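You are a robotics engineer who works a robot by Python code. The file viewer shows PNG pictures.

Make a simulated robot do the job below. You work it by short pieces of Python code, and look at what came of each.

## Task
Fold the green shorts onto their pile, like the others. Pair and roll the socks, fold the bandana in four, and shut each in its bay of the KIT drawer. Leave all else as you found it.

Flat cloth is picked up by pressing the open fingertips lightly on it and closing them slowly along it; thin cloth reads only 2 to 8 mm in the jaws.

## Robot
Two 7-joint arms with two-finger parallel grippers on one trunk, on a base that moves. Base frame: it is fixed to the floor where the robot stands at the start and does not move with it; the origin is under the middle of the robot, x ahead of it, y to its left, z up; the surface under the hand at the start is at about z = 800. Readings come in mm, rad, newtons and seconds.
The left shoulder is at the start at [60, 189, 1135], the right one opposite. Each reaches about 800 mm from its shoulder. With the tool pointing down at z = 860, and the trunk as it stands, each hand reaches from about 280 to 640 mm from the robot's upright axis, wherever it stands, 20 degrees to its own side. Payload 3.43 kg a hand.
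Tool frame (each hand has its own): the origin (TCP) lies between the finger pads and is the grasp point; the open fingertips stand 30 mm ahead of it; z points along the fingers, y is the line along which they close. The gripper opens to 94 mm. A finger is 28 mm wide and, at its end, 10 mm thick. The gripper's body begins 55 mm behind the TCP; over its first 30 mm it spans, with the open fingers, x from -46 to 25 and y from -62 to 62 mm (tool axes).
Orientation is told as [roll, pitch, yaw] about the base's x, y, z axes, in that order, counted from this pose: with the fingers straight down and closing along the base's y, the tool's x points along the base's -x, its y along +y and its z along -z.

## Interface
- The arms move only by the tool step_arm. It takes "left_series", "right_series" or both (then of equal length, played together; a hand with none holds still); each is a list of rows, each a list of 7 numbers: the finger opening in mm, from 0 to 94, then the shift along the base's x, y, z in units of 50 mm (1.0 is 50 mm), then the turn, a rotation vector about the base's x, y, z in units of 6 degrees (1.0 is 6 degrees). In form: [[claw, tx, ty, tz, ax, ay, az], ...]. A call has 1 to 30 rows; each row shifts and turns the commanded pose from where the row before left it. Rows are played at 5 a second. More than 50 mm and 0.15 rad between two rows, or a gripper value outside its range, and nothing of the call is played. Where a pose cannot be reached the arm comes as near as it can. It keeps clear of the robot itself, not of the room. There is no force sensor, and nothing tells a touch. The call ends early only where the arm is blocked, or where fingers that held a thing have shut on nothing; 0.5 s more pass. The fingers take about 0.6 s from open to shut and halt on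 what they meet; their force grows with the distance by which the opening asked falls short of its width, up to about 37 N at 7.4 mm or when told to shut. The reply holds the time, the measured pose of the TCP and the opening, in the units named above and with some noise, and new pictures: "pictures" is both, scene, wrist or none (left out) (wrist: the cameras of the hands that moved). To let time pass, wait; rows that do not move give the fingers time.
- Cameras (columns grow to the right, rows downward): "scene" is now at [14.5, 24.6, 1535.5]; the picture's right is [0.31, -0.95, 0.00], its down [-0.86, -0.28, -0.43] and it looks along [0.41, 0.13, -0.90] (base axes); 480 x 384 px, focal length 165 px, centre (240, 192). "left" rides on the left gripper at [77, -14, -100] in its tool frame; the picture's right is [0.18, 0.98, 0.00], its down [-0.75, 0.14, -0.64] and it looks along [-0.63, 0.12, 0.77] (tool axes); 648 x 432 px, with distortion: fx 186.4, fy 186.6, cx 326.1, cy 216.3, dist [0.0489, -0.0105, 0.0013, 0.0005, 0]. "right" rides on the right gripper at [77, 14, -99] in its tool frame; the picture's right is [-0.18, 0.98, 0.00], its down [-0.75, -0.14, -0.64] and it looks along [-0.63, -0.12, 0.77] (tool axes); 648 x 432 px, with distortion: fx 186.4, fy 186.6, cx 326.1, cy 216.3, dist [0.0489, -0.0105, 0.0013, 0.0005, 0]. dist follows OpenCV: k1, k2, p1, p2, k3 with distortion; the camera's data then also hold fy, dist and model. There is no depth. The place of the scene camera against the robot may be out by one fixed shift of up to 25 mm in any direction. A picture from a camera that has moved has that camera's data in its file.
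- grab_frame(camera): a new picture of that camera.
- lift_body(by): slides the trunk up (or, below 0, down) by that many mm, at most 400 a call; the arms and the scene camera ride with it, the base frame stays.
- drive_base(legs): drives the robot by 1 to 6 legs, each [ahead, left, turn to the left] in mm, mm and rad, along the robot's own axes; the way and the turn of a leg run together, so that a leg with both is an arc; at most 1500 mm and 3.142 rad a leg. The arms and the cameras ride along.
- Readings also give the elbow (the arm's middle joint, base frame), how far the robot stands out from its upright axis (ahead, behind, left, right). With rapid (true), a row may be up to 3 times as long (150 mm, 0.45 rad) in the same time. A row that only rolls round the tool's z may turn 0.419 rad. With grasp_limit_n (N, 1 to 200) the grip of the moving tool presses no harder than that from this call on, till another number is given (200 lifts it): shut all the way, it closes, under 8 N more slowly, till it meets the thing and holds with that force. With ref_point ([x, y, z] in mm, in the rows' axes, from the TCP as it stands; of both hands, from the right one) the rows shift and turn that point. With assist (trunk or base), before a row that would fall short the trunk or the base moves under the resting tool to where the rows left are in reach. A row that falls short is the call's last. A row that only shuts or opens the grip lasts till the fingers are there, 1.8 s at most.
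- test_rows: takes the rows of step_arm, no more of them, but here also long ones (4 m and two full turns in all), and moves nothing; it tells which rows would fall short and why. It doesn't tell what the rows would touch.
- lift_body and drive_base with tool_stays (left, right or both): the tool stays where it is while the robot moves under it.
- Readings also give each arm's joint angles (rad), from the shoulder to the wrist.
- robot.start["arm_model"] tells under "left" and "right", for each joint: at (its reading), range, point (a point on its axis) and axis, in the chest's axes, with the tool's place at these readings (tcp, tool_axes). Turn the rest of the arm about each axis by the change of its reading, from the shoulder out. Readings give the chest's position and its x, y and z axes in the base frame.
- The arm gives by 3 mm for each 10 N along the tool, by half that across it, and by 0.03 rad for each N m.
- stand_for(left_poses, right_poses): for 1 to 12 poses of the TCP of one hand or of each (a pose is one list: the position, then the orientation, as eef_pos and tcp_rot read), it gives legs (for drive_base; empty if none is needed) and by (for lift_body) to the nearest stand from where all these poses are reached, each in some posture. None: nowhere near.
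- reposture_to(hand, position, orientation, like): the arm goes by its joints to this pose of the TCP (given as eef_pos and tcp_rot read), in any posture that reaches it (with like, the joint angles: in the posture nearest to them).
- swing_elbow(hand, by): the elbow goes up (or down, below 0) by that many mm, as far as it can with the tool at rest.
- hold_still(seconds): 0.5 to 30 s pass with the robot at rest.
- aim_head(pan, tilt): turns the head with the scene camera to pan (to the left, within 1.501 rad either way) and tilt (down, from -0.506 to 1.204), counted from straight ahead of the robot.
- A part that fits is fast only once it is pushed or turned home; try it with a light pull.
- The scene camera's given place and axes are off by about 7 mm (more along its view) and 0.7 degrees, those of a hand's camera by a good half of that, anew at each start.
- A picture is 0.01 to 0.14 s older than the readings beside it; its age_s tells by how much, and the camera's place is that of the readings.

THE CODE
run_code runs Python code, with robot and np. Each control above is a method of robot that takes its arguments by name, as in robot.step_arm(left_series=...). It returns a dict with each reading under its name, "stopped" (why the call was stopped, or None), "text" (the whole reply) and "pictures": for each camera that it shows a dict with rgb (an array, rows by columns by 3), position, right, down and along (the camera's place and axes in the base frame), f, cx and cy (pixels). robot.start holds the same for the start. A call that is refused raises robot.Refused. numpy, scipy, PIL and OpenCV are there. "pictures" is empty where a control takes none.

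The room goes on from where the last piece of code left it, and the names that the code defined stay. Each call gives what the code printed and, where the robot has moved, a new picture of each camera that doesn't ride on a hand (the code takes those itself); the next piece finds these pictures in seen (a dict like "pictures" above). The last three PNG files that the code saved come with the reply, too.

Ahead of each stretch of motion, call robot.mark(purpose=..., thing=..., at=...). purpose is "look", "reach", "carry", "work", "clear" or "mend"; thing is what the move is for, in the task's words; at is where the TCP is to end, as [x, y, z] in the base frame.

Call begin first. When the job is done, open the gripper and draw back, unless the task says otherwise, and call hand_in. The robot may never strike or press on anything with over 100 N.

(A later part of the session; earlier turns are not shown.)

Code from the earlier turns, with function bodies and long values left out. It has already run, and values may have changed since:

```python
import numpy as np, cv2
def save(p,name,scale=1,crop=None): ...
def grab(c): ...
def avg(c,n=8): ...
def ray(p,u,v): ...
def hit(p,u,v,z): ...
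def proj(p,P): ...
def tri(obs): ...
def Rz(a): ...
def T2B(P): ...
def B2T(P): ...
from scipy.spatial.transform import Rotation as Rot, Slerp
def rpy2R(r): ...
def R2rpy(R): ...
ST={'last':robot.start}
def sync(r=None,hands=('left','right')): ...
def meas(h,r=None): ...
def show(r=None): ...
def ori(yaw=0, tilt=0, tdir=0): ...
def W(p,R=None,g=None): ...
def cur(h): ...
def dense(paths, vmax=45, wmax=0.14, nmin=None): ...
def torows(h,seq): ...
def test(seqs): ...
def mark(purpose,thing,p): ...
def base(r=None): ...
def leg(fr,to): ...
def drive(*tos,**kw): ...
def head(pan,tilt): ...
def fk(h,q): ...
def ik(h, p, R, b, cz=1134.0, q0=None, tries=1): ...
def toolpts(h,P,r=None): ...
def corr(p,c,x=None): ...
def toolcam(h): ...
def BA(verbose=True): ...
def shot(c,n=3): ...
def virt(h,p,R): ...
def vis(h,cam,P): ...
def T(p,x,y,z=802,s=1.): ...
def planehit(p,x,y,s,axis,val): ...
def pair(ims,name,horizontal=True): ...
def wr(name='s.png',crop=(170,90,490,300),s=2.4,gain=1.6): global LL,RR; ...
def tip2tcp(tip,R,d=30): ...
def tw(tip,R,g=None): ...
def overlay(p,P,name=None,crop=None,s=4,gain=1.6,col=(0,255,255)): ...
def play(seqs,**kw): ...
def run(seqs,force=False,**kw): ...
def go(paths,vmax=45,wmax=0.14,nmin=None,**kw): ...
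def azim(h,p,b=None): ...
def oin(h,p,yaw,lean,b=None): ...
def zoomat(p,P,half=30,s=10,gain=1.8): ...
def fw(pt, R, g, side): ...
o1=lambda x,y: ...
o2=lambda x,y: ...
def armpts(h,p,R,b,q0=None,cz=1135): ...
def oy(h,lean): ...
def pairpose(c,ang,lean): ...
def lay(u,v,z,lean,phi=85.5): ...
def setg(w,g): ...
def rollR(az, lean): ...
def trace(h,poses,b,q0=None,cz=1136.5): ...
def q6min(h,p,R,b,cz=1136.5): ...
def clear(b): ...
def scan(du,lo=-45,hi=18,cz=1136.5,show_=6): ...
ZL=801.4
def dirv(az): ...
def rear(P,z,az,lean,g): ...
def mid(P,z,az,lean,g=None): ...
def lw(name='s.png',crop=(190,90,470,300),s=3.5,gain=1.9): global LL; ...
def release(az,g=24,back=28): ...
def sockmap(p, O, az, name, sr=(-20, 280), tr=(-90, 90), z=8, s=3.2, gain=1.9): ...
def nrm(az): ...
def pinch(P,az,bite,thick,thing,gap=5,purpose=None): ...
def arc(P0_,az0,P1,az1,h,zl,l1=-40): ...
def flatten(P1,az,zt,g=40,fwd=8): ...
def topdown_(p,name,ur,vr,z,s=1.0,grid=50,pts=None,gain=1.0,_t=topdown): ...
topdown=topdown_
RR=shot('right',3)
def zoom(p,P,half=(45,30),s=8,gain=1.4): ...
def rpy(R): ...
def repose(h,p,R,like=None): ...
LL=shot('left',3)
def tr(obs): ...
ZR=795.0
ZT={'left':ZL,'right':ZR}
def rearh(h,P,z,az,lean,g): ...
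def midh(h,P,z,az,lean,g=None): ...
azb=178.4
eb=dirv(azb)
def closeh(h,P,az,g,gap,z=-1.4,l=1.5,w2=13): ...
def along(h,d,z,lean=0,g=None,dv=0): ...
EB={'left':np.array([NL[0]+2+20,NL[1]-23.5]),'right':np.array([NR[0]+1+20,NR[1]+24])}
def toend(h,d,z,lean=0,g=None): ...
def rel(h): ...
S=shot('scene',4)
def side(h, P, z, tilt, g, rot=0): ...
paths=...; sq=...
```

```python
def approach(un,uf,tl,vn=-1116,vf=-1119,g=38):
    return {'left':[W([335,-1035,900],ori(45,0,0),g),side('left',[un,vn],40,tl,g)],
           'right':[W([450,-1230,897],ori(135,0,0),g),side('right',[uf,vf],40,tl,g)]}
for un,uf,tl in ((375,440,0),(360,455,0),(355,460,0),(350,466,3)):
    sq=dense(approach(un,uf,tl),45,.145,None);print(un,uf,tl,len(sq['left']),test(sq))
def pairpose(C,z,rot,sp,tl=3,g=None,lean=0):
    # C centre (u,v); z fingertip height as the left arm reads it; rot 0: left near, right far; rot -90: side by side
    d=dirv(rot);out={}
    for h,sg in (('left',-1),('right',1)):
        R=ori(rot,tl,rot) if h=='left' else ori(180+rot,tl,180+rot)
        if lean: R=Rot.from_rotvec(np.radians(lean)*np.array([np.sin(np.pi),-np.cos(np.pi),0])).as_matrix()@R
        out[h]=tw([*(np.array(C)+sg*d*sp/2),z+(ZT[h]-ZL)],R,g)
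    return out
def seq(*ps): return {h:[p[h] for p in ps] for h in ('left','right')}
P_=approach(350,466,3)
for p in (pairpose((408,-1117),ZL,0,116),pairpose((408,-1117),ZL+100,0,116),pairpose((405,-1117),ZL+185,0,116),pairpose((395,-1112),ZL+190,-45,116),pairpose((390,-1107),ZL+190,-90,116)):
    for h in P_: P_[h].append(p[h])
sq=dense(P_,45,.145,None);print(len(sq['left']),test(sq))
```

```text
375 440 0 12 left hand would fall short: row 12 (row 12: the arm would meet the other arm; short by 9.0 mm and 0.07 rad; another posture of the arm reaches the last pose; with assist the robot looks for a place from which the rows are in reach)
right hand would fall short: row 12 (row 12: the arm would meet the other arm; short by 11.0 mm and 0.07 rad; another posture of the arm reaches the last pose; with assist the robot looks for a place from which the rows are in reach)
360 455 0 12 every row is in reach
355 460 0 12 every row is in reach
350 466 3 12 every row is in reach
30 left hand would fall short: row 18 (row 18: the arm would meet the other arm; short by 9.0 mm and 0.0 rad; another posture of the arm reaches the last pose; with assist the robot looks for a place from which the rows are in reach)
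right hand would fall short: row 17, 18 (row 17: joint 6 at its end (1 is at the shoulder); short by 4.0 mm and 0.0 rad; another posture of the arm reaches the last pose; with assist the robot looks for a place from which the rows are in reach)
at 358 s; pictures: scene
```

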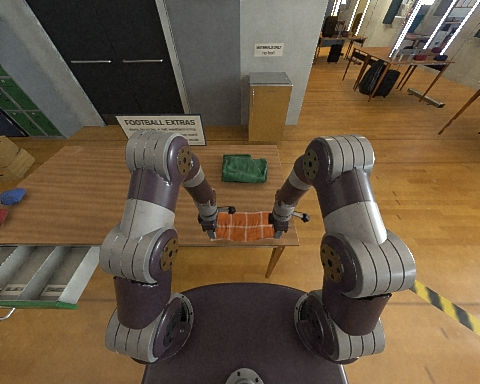

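```python
for tl in (1.5,3):
    P_=approach(350,466,tl)
    for p in (pairpose((408,-1117),ZL,0,116,tl),pairpose((404,-1117),ZL+100,0,116,tl),pairpose((392,-1117),ZL+165,-12,116,tl),pairpose((380,-1112),ZL+180,-50,116,tl),pairpose((385,-1107),ZL+180,-90,116,tl)):
        for h in P_: P_[h].append(p[h])
    sq=dense(P_,45,.145,None);print(tl,len(sq['left']),test(sq))
for cz in (1080,1040,1000):
    for bu in (-260,-230,-200,-170):
        row=[];q=np.array([-0.3,0.8,0,2,0,0.5,-1.3])
        for (u,z,l) in ((278,830,0),(262,790,0),(190,720,6),(130,664,12),(112,664,16),(140,760,8)):
            w=pairpose((u,-249),z,-90,116,2,None,l)['left']
            er,q=ik('left',w[0],w[1],(bu,-249,0),cz,q0=q)
            row.append(f"e{er:.0f} q6 {q[5]:.2f}")
        print(cz,bu,' | '.join(row))
print(pairpose((130,-249),664,-90,116,2,None,12))
```

```text
1.5 28 every row is in reach
3 28 every row is in reach
1080 -260 e0 q6 0.76 | e0 q6 0.64 | e0 q6 0.48 | e0 q6 0.41 | e0 q6 0.47 | e0 q6 0.44
1080 -230 e0 q6 0.67 | e0 q6 0.54 | e0 q6 0.38 | e0 q6 0.31 | e0 q6 0.37 | e0 q6 0.36
1080 -200 e0 q6 0.58 | e0 q6 0.45 | e0 q6 0.29 | e0 q6 0.23 | e0 q6 0.29 | e0 q6 0.28
1080 -170 e0 q6 0.50 | e0 q6 0.37 | e0 q6 0.21 | e0 q6 0.18 | e0 q6 0.24 | e0 q6 0.21
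1040 -260 e0 q6 0.84 | e0 q6 0.71 | e0 q6 0.54 | e0 q6 0.45 | e0 q6 0.50 | e0 q6 0.52
1040 -230 e0 q6 0.75 | e0 q6 0.62 | e0 q6 0.45 | e0 q6 0.35 | e0 q6 0.41 | e0 q6 0.44
1040 -200 e0 q6 0.67 | e0 q6 0.53 | e0 q6 0.36 | e0 q6 0.27 | e0 q6 0.33 | e0 q6 0.36
1040 -170 e0 q6 0.59 | e0 q6 0.45 | e0 q6 0.27 | e0 q6 0.21 | e0 q6 0.26 | e0 q6 0.29
1000 -260 e0 q6 0.94 | e0 q6 0.79 | e0 q6 0.61 | e0 q6 0.50 | e0 q6 0.56 | e0 q6 0.61
1000 -230 e0 q6 0.85 | e0 q6 0.71 | e0 q6 0.52 | e0 q6 0.41 | e0 q6 0.47 | e0 q6 0.54
1000 -200 e0 q6 0.77 | e0 q6 0.63 | e0 q6 0.44 | e0 q6 0.33 | e0 q6 0.38 | e0 q6 0.46
1000 -170 e0 q6 0.70 | e0 q6 0.56 | e0 q6 0.36 | e0 q6 0.25 | e0 q6 0.31 | e0 q6 0.40
{'left': (array([ 136.2335511 , -189.9530151 ,  693.32655219]), array([[-7.25601337e-03,  9.78147601e-01, -2.07785037e-01],
       [ 9.99390827e-01,  6.39084870e-17, -3.48994967e-02],
       [-3.41368590e-02, -2.07911691e-01, -9.77551740e-01]]), None), 'right': (array([ 136.2335511 , -308.0469849 ,  686.92655219]), array([[-7.25601337e-03, -9.78147601e-01, -2.07785037e-01],
       [-9.99390827e-01,  5.85561929e-17,  3.48994967e-02],
       [-3.41368590e-02,  2.07911691e-01, -9.77551740e-01]]), None)}
at 358 s; pictures: scene
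```

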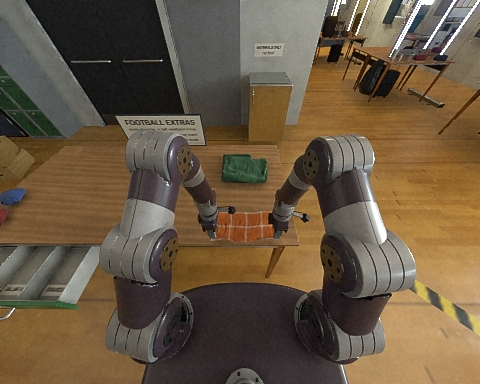

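```python
mark('reach','bandana',[350,-1116,833])
r=go(approach(350,466,1.5,g=34),45,.145)
wr('a.png',(100,20,560,330),1.8,1.4)
pair([topdown(LL,None,(290,520),(-1300,-940),ZL+2,2.2,50,gain=1.4),topdown(RR,None,(290,520),(-1300,-940),ZR+2,2.2,50,gain=1.4)],'b.png')
```

```text
t 360.7 stopped None base [  -56.4 -1106.8] 0.005 chest z 1135.7
left T [  350.  -1116.3   871.8] err [ 0.8 -0.3  0.4] angerr 0.008 z [ 0.02 -0.   -1.  ] y [-0.  1. -0.] g 35.1 q [-0.53  0.8   0.13  1.83 -0.03  0.37  0.55]
right T [  467.  -1118.7   865.7] err [0.2 0.3 0.7] angerr 0.006 z [-0.03  0.   -1.  ] y [ 0. -1. -0.] g 35.4 q [-0.36  0.99  0.2   1.2   0.02  0.76 -2.79]
at 361 s; pictures: scene, a.png, b.png
```

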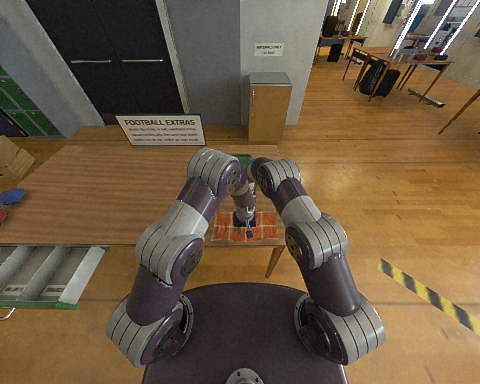

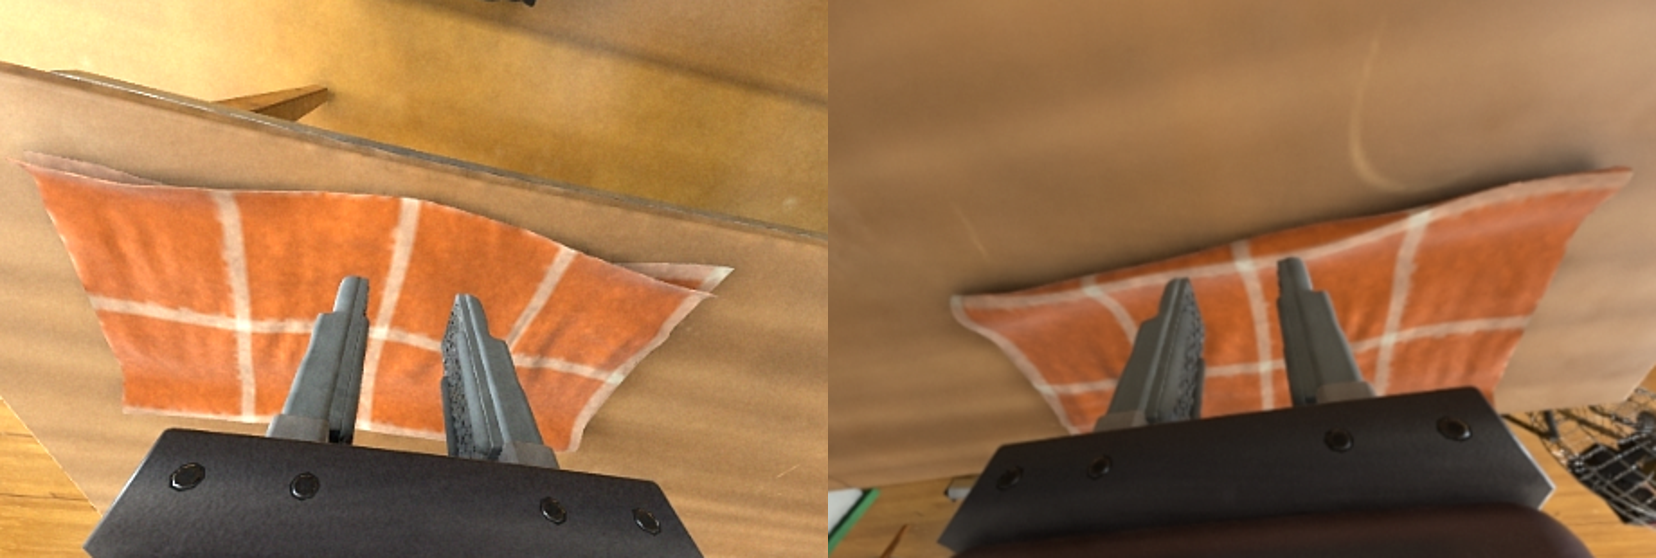

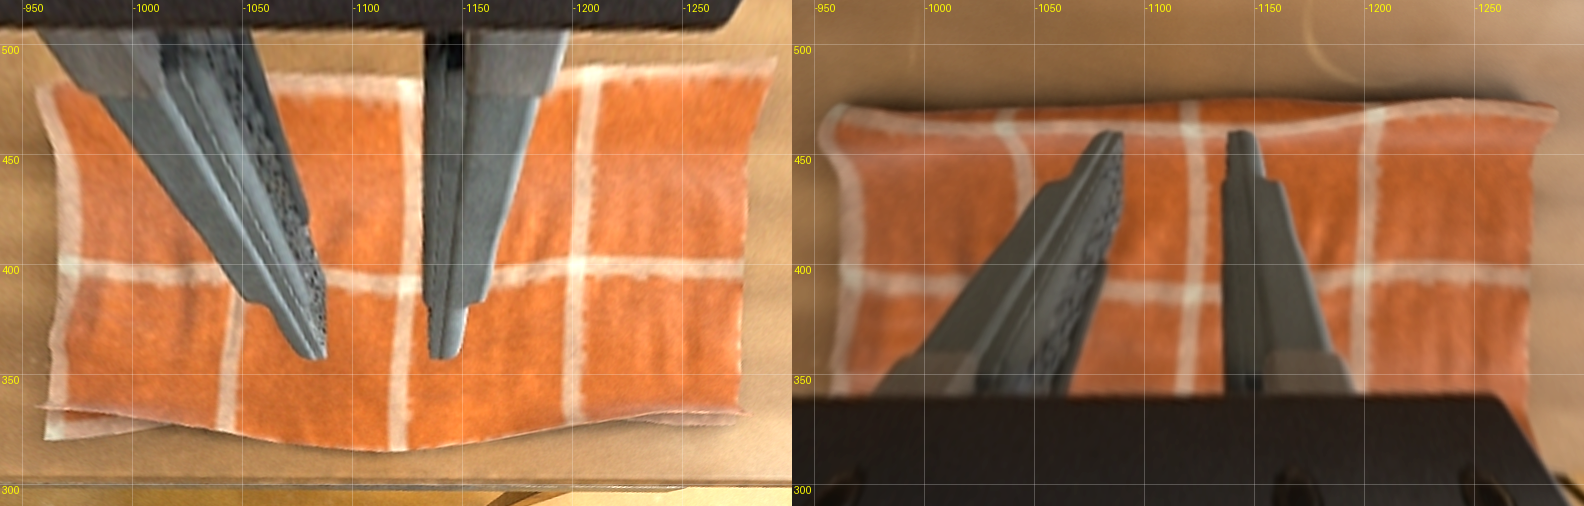

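```python
PM={'left':[349,-1119],'right':[463,-1118.5]}
r=go({h:[side(h,PM[h],12,1.5,34),side(h,PM[h],-0.3,1.5,34)] for h in PM},vmax=[15,7])
mark('work','bandana',[349,-1119,833])
r=go({h:[side(h,PM[h],-0.5,1.5,13),side(h,PM[h],0.3,1.5,0)] for h in PM},nmin=[4,1])
wr('a.png',(100,20,560,330),1.8,1.4)
wr('b.png',(230,130,420,290),4.2,1.5)
```

```text
t 362.1 stopped None base [  -56.4 -1106.8] 0.005 chest z 1136.0
left T [  348.3 -1119.4   833.5] err [ 0.1 -0.4  2.4] angerr 0.003 z [ 0.02 -0.   -1.  ] y [-0.  1. -0.] g 32.1 q [-0.53  0.89  0.16  1.77 -0.04  0.3   0.57]
right T [  463.6 -1117.9   827.2] err [-0.2  0.6  2.5] angerr 0.005 z [-0.02  0.   -1.  ] y [-0. -1. -0.] g 34.0 q [-0.36  1.07  0.23  1.17  0.02  0.7  -2.79]
t 364.5 stopped None base [  -56.4 -1106.8] 0.005 chest z 1135.8
left T [  348.6 -1119.5   833.5] err [ 0.4 -0.5  1.8] angerr 0.003 z [ 0.02 -0.   -1.  ] y [0. 1. 0.] g 1.9 q [-0.54  0.89  0.16  1.77 -0.04  0.3   0.57]
right T [  464.3 -1118.1   827. ] err [0.5 0.4 1.7] angerr 0.002 z [-0.03  0.   -1.  ] y [-0. -1. -0.] g 1.9 q [-0.36  1.07  0.22  1.16  0.02  0.7  -2.79]
at 365 s; pictures: scene, a.png, b.png
```

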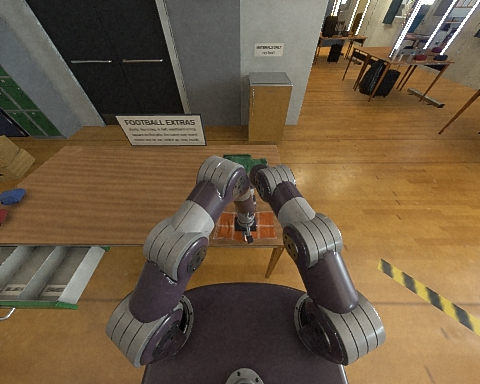

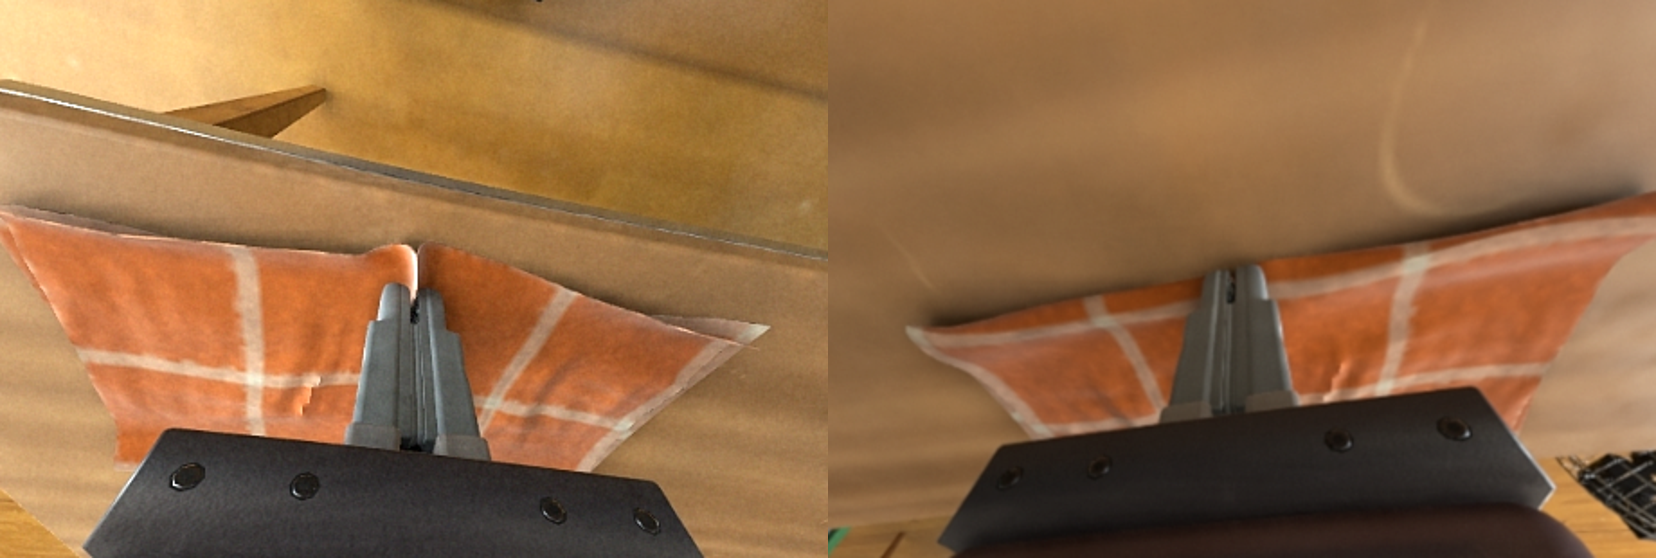

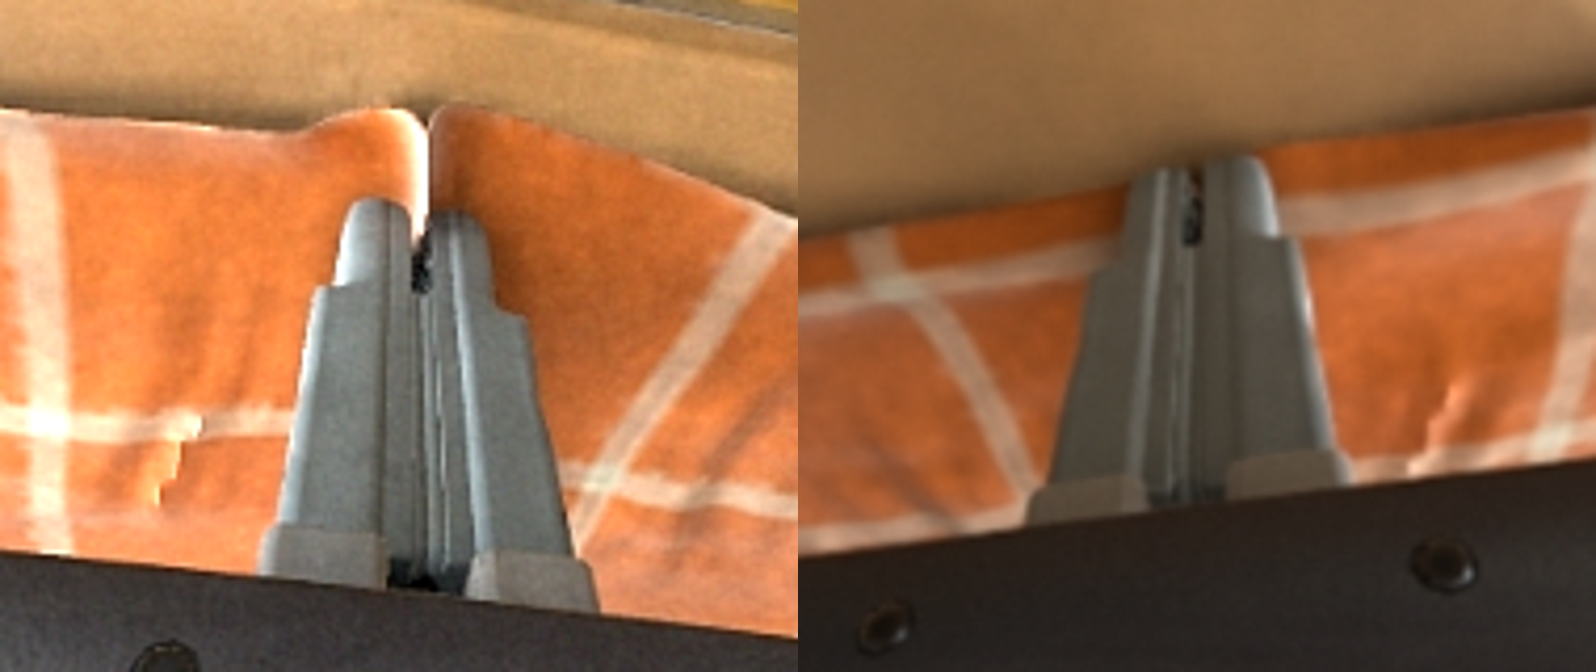

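```python
CB=np.array([406,-1118.8])
r=go(seq(pairpose(CB,ZL+8,0,114,1.5),pairpose(CB,ZL+48,0,114,1.5)),vmax=[8,14])
wr('a.png',(100,20,560,330),1.8,1.4)
lw('b.png',(200,90,460,260),4.2,1.4)
```

```text
t 365.8 stopped None base [  -56.4 -1106.8] 0.005 chest z 1135.7
left T [  348.5 -1119.3   879.8] err [ 0.3 -0.5  0.4] angerr 0.004 z [ 0.02 -0.   -1.  ] y [0. 1. 0.] g 1.9 q [-0.54  0.77  0.13  1.83 -0.03  0.39  0.56]
right T [  463.6 -1118.9   873.5] err [-0.2 -0.1  0.5] angerr 0.003 z [-0.03  0.   -1.  ] y [-0. -1. -0.] g 1.6 q [-0.36  0.96  0.22  1.23  0.02  0.76 -2.79]
at 366 s; pictures: scene, a.png, b.png
```

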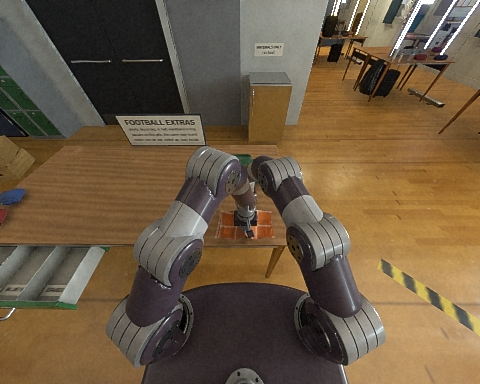

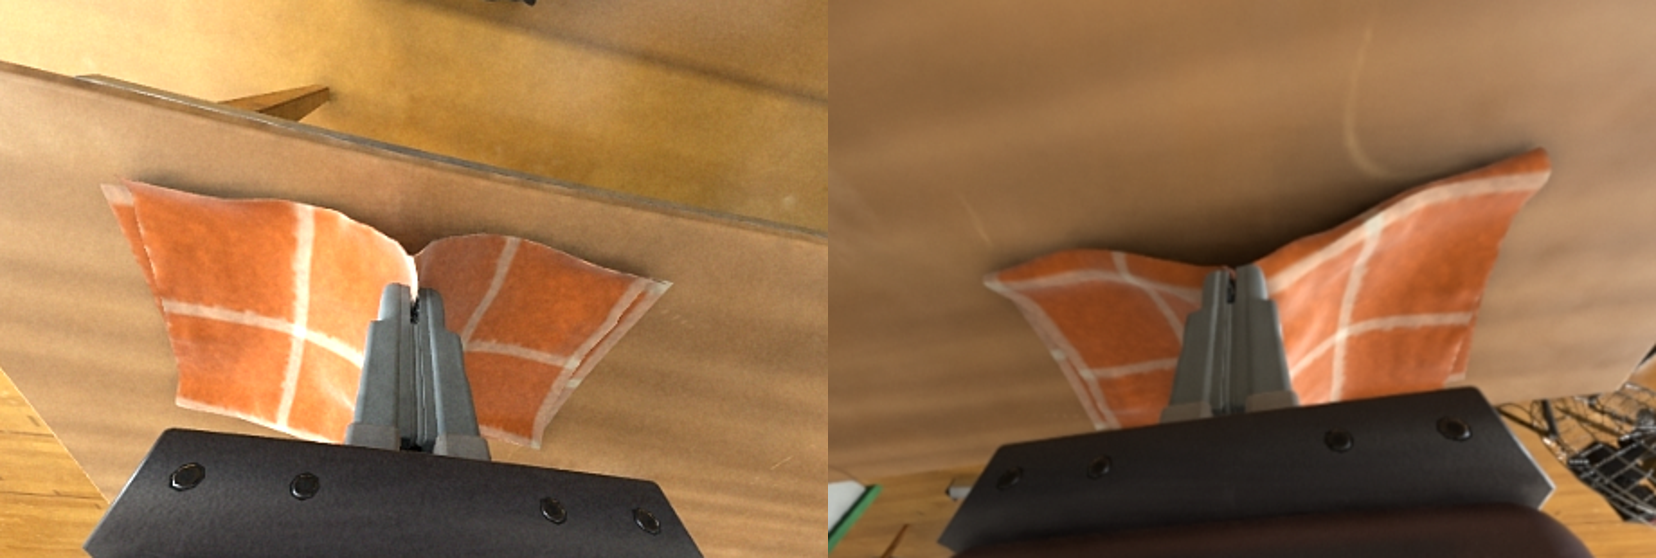

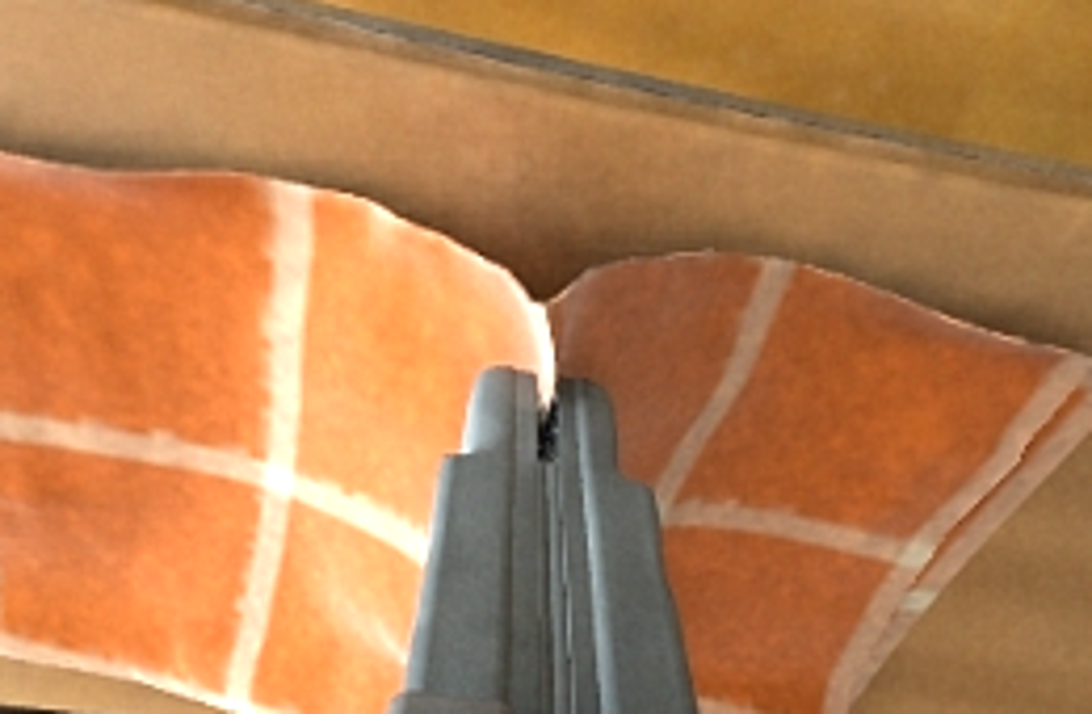

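```python
LL=shot('left',6);RR=shot('right',6)
overlay(LL,None,'a.png',(270,110,400,220),8.5,1.6)
pair([topdown(LL,None,(290,520),(-1290,-950),ZL+2,2.3,25,gain=1.4),topdown(RR,None,(290,520),(-1290,-950),ZR+2,2.3,25,gain=1.5)],'b.png')
S=shot('scene',6);overlay(S,None,'c.png',(205,195,295,255),11,1.4)
```

```text
at 366 s; pictures: a.png, b.png, c.png
```

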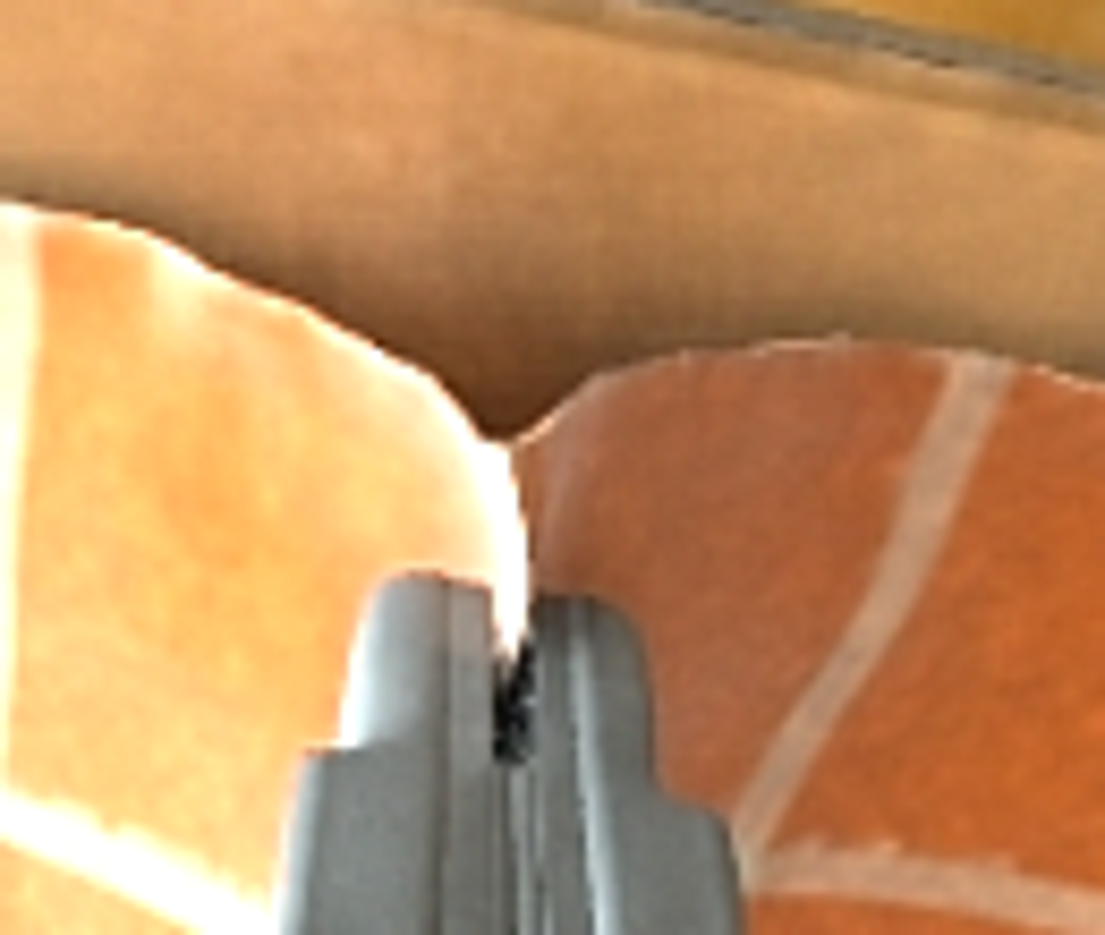

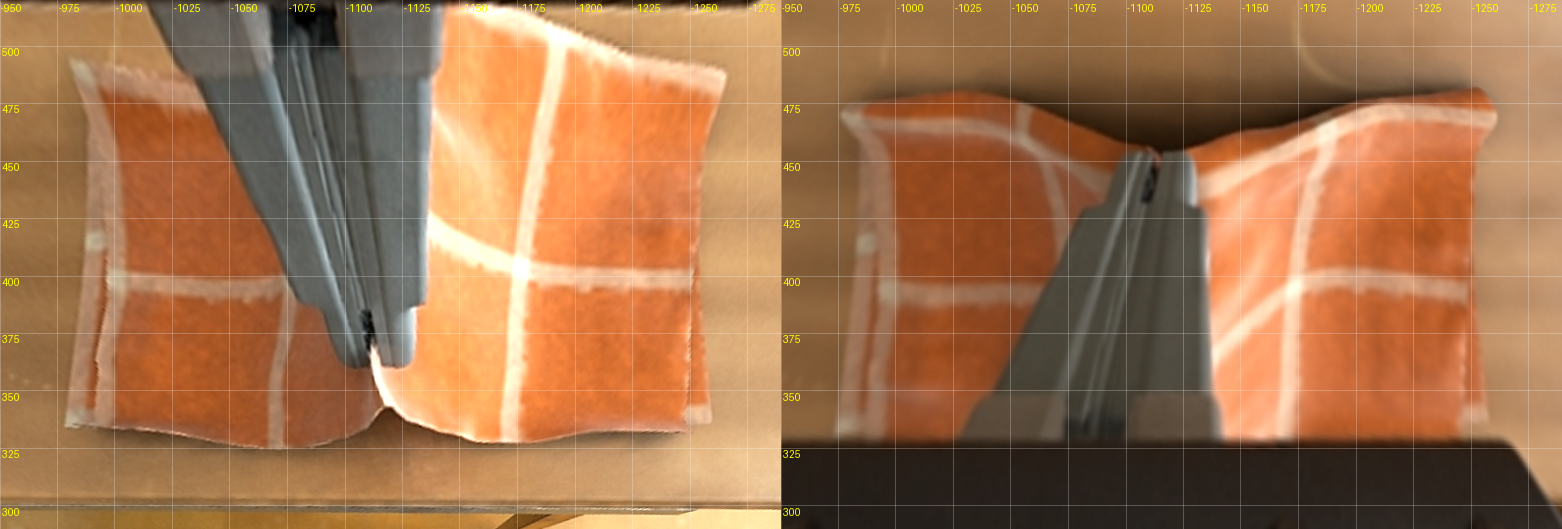

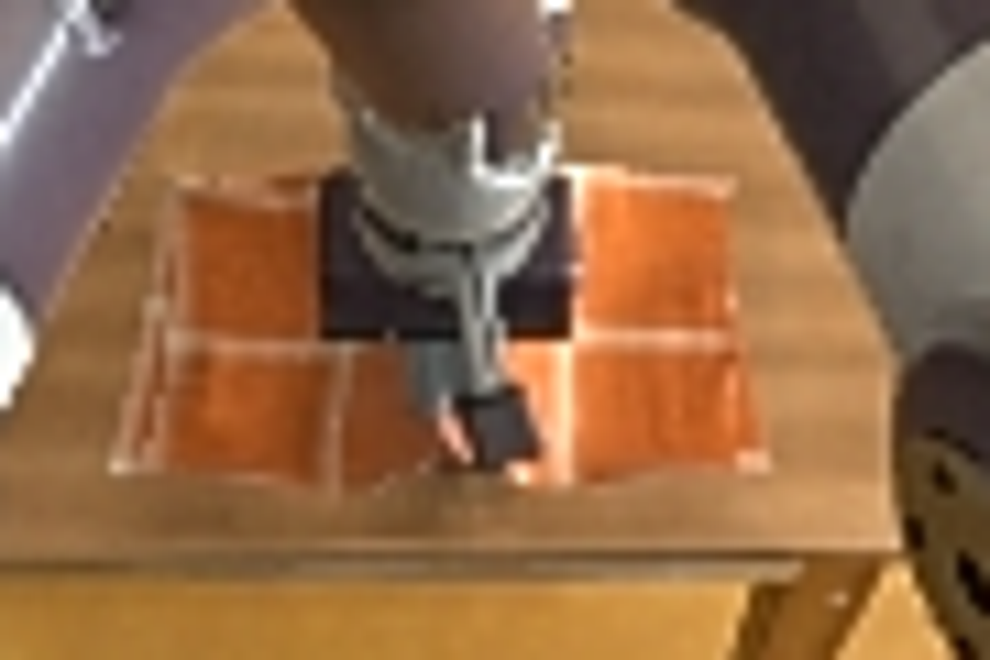

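```python
mark('mend','bandana',[356,-1119,840])
Rp=side('right',PM['right'],30,1.5,0)
paths={'left':[side('left',[349,-1119],36,1.5,0),side('left',[352,-1119],32,1.5,30),side('left',[356,-1119],22,1.5,46),side('left',[356,-1119],7,1.5,44)],
       'right':[side('right',PM['right'],38,1.5,0),side('right',PM['right'],34,1.5,0),Rp,side('right',PM['right'],27,1.5,0)]}
r=go(paths,vmax=[12,10,8,8],nmin=[1,2,2,2])
wr('a.png',(100,20,560,330),1.8,1.4)
overlay(LL,None,'b.png',(250,110,420,250),6,1.3)
```

```text
t 368.3 stopped None base [  -56.4 -1106.8] 0.005 chest z 1135.7
left T [  355.4 -1119.3   838.5] err [ 0.1 -0.3  0.1] angerr 0.008 z [ 0.02  0.   -1.  ] y [0. 1. 0.] g 43.2 q [-0.53  0.88  0.16  1.75 -0.04  0.33  0.56]
right T [  463.7 -1118.3   852.6] err [-0.   0.2  0.6] angerr 0.003 z [-0.03  0.   -1.  ] y [-0. -1. -0.] g 1.6 q [-0.36  1.    0.22  1.2   0.02  0.73 -2.79]
at 368 s; pictures: scene, a.png, b.png
```

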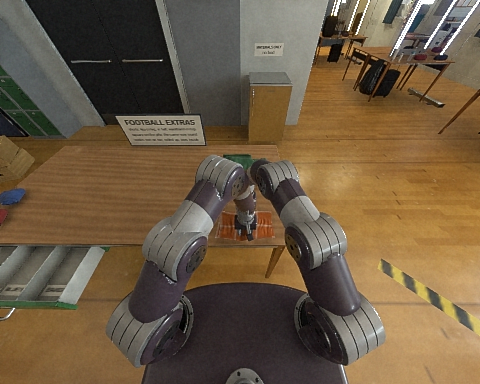

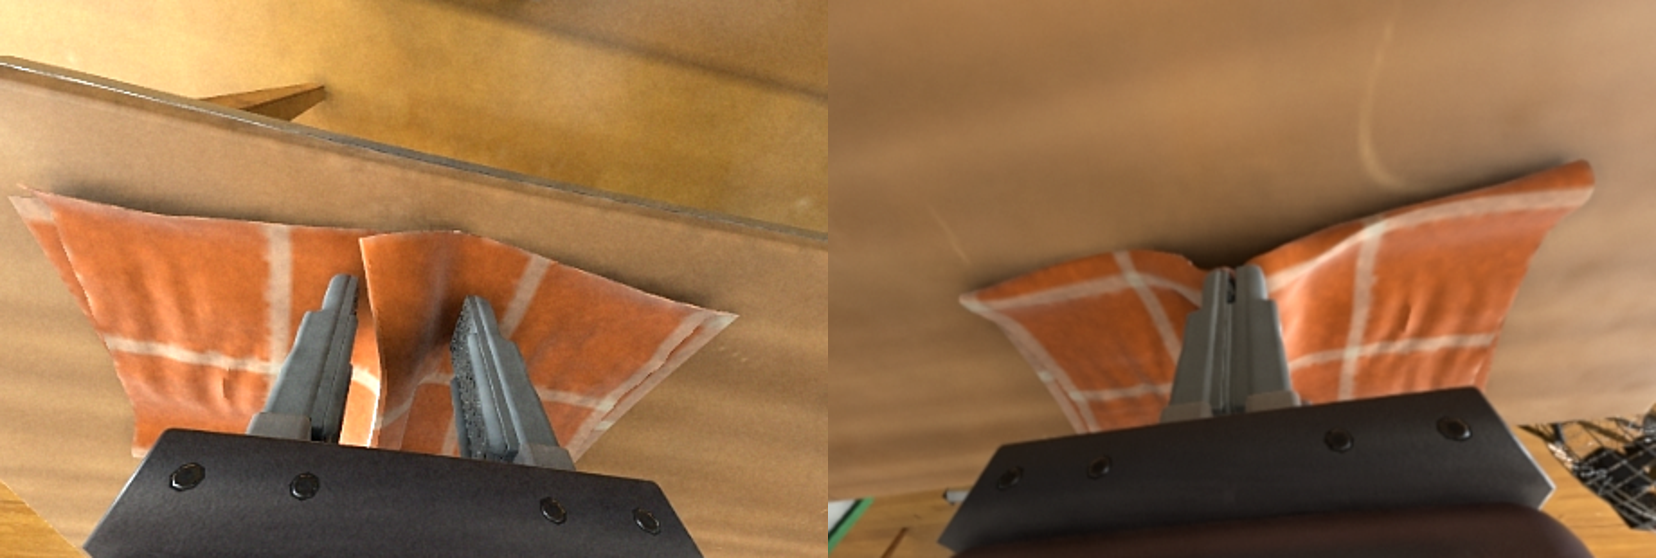

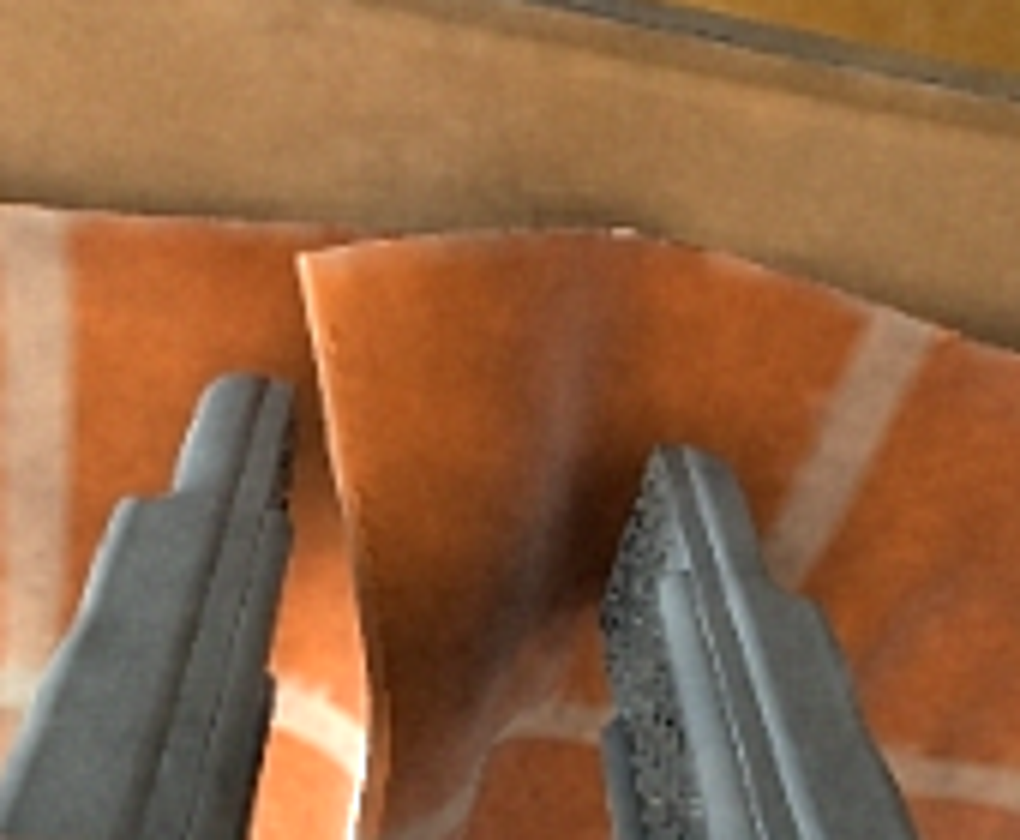

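```python
paths={'left':[side('left',[356,-1119],5,1.5,30),side('left',[356,-1119],5,1.5,13),side('left',[356,-1119],7,1.5,0)],
       'right':[side('right',PM['right'],26,1.5,0),side('right',PM['right'],26,1.5,0),side('right',PM['right'],27,1.5,0)]}
r=go(paths,nmin=[2,2,1])
mark('work','bandana',[356,-1119,880])
r=go({'left':[side('left',[356,-1119],52,1.5,0)],'right':[side('right',PM['right'],70,1.5,0)]},vmax=14)
wr('a.png',(100,20,560,330),1.8,1.4)
pair([topdown(LL,None,(290,520),(-1290,-950),ZL+2,2.3,25,gain=1.4),topdown(RR,None,(290,520),(-1290,-950),ZR+2,2.3,25,gain=1.5)],'b.png')
```

```text
t 370.3 stopped None base [  -56.4 -1106.8] 0.005 chest z 1135.7
left T [  355.9 -1118.8   837.8] err [ 0.6  0.2 -0.6] angerr 0.008 z [ 0.02  0.   -1.  ] y [0. 1. 0.] g 6.2 q [-0.53  0.88  0.16  1.74 -0.04  0.33  0.56]
right T [  463.7 -1118.4   852.8] err [-0.1  0.1  0.8] angerr 0.003 z [-0.03  0.   -1.  ] y [-0. -1. -0.] g 1.6 q [-0.36  1.    0.22  1.2   0.02  0.73 -2.79]
t 371.9 stopped None base [  -56.4 -1106.8] 0.005 chest z 1135.7
left T [  355.5 -1119.5   883.2] err [ 0.3 -0.5 -0.2] angerr 0.006 z [ 0.02  0.   -1.  ] y [0. 1. 0.] g 6.2 q [-0.53  0.77  0.13  1.8  -0.03  0.42  0.55]
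right T [  463.1 -1118.7   896. ] err [-0.7 -0.2  1. ] angerr 0.003 z [-0.03  0.   -1.  ] y [-0. -1. -0.] g 1.6 q [-0.36  0.91  0.21  1.25  0.02  0.8  -2.79]
at 372 s; pictures: scene, a.png, b.png
```

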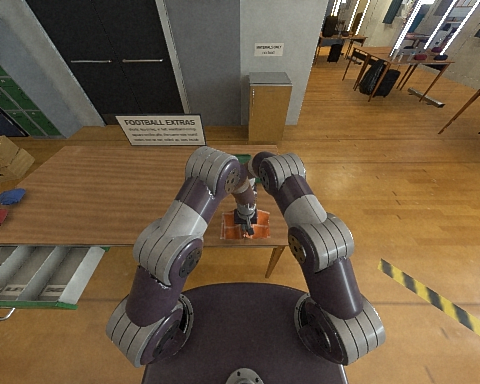

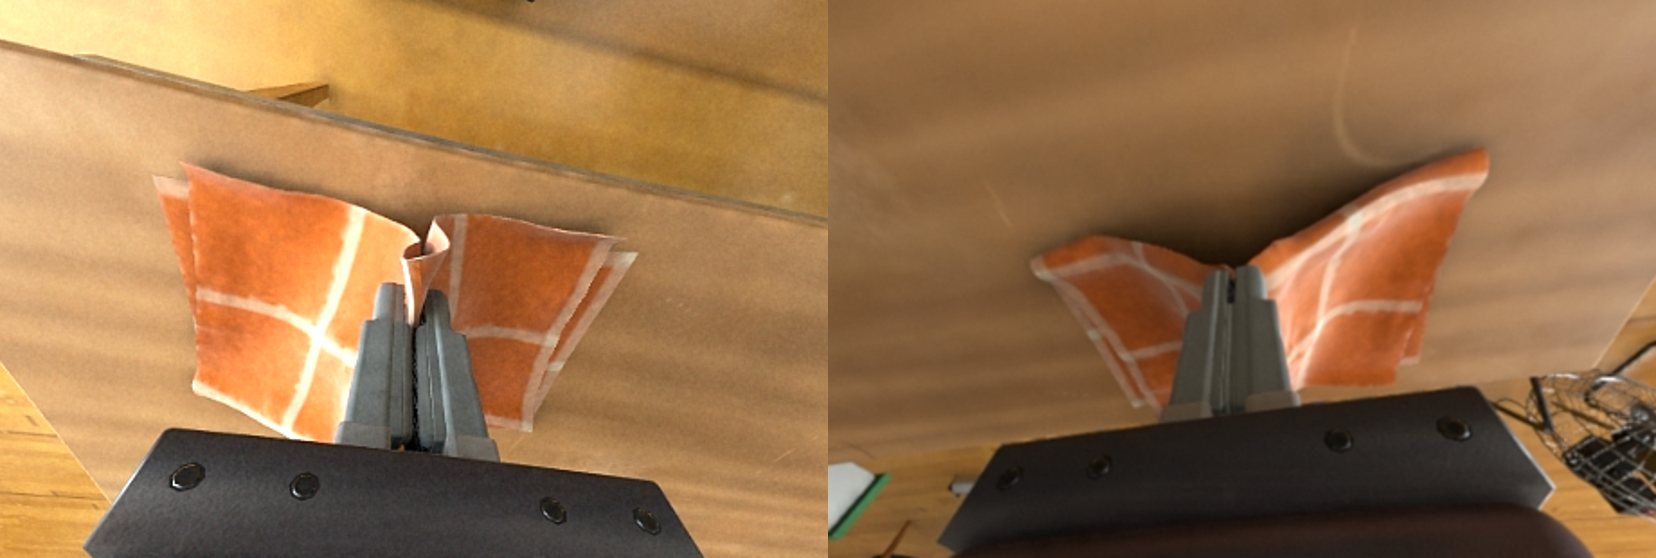

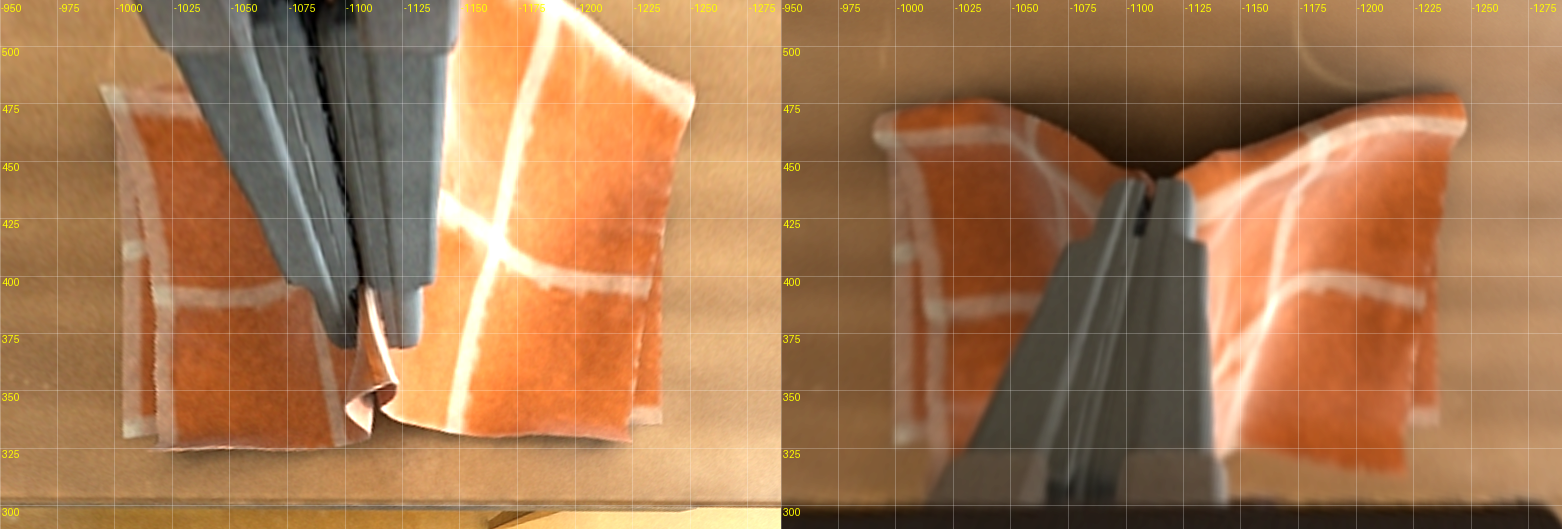

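```python
def pp(C,z,rot,sp=108,tl=2.5,g=None,lean=0,dz=-23,du=0):
    o=pairpose(C,z,rot,sp,tl,g,lean)
    o['left']=W(o['left'][0]+[du,0,dz],o['left'][1],g);return o
CB=np.array([409.5,-1118.8])
paths=seq(pp(CB,ZL+115,0),pp(CB-[10,0],ZL+165,-3),pp(CB-[22,-3],ZL+184,-22),pp(CB-[24,-8],ZL+186,-58),pp((395,-1107),ZL+184,-90))
sq=dense(paths,[16,16,16,20,20],.11,None);print(len(sq['left']),test(sq))
mark('work','bandana',[395,-1053,992])
r=run(sq)
S=shot('scene',4);overlay(S,None,'c.png',(180,160,310,260),8,1.4)
wr('a.png',(180,60,470,300),2.8,1.4)
```

```text
23 every row is in reach
t 377.5 stopped None base [  -56.4 -1106.8] 0.005 chest z 1139.3
left T [  394.9 -1051.7   991.8] err [-0.1 -0.  -0.6] angerr 0.004 z [ 0.   -0.04 -1.  ] y [ 1. -0.  0.] g 6.2 q [-0.31  0.57  0.07  1.79  0.06  0.7  -1.31]
right T [  394.1 -1162.1  1009.4] err [-0.9  0.2  0.4] angerr 0.004 z [ 0.    0.05 -1.  ] y [-1.  0. -0.] g 1.9 q [-0.3   0.44  0.24  1.68  0.06  0.76 -1.31]
at 378 s; pictures: scene, c.png, a.png
```

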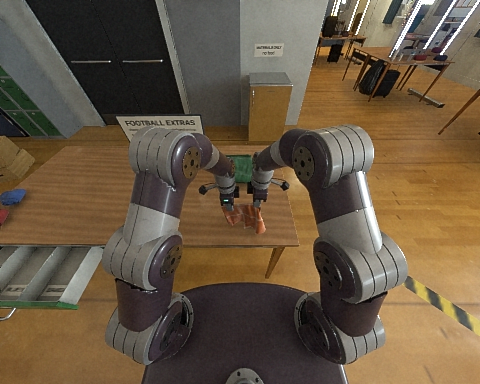

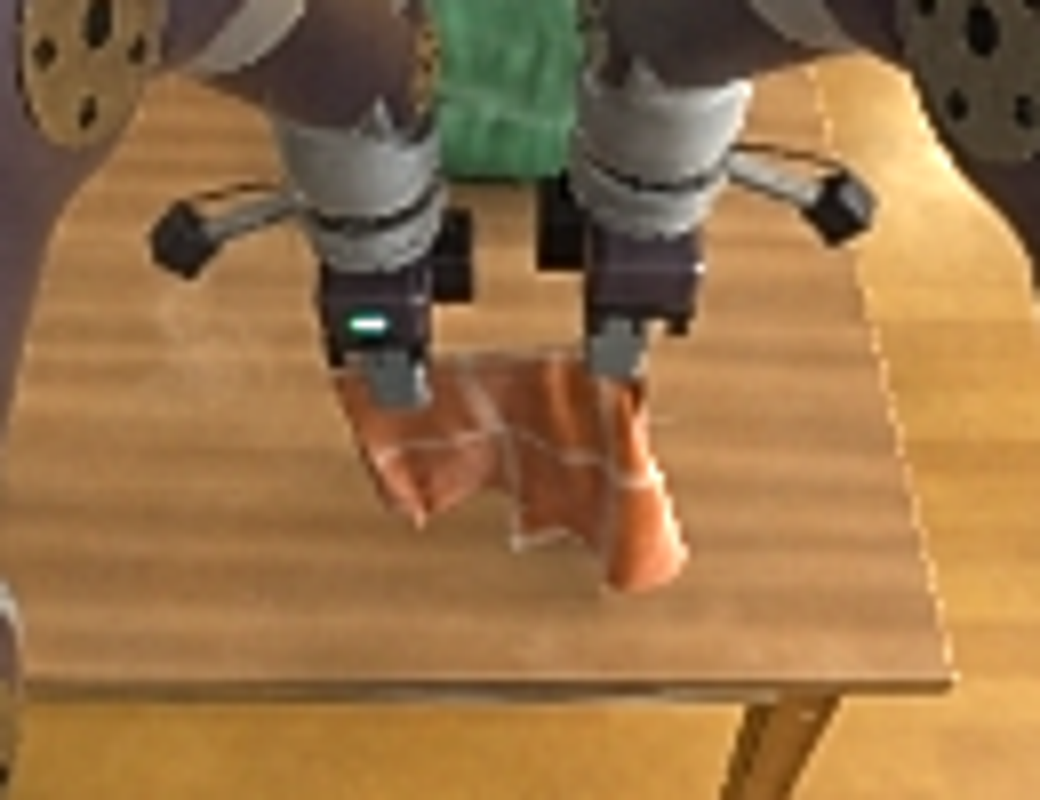

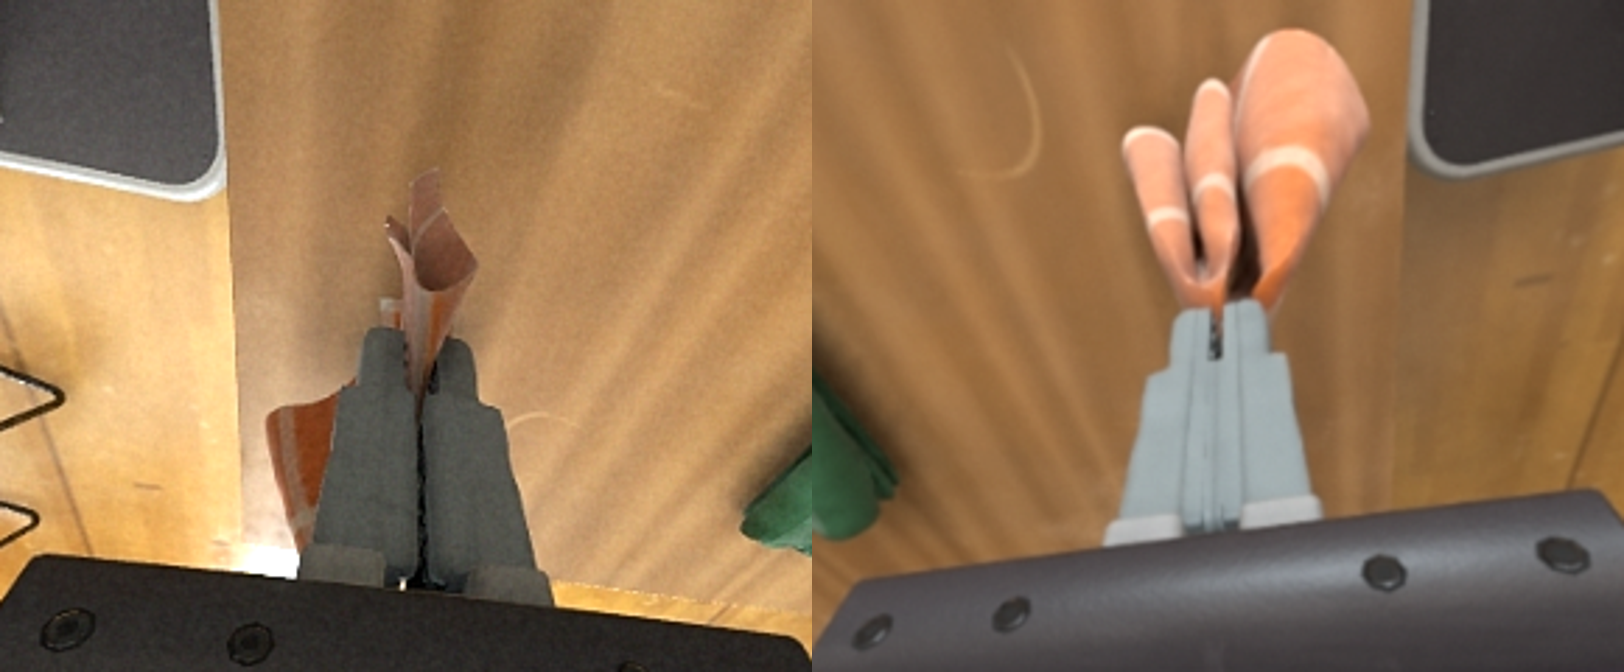

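```python
def lift(by,**kw):
    r=robot.lift_body(by=float(by),**kw);ST['last']=r;sync(r);show(r)
    if r['stopped']: print(r['text'])
    return r
mark('mend','bandana',[395,-1052,1130])
r=lift(140)
pl,Rl,_=cur('left');prr,Rr_,_=cur('right')
paths={'left':[W(pl+[0,0,4],Rl,0),W(pl+[25,8,30],ori(-90,0,0),0)],'right':[W(prr+[0,-2,3],Rr_,26),W(prr+[20,-75,-25],ori(90,0,0),40)]}
sq=dense(paths,[10,22],.12,[2,2]);print(test(sq))
r=run(sq)
S=shot('scene',4);overlay(S,None,'c.png',(180,160,310,280),8,1.4)
wr('a.png',(140,40,510,330),2.2,1.4)
```

```text
t 380.5 stopped None base [  -56.4 -1106.8] 0.005 chest z 1279.4
left T [  395.8 -1052.   1131.5] err [0. 0. 0.] angerr 0.0 z [ 0.   -0.04 -1.  ] y [ 1. -0.  0.] g 6.2 q [-0.31  0.57  0.07  1.79  0.06  0.7  -1.31]
right T [  395.  -1162.8  1149. ] err [0. 0. 0.] angerr 0.0 z [-0.    0.05 -1.  ] y [-1. -0.  0.] g 1.9 q [-0.3   0.45  0.23  1.69  0.06  0.76 -1.31]
every row is in reach
t 382.9 stopped None base [  -56.4 -1106.8] 0.005 chest z 1279.4
left T [  420.4 -1043.5  1162.7] err [-0.4  0.6  1.2] angerr 0.003 z [-0. -0. -1.] y [ 1. -0. -0.] g 6.2 q [-0.3   0.6   0.01  1.67  0.    0.85 -1.28]
right T [  414.3 -1237.6  1125.1] err [-0.7  0.2  1.1] angerr 0.0 z [ 0.  0. -1.] y [-1. -0.  0.] g 39.7 q [-0.14  0.5   0.26  1.66 -0.    0.72 -1.43]
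at 386 s; pictures: scene, c.png, a.png
```

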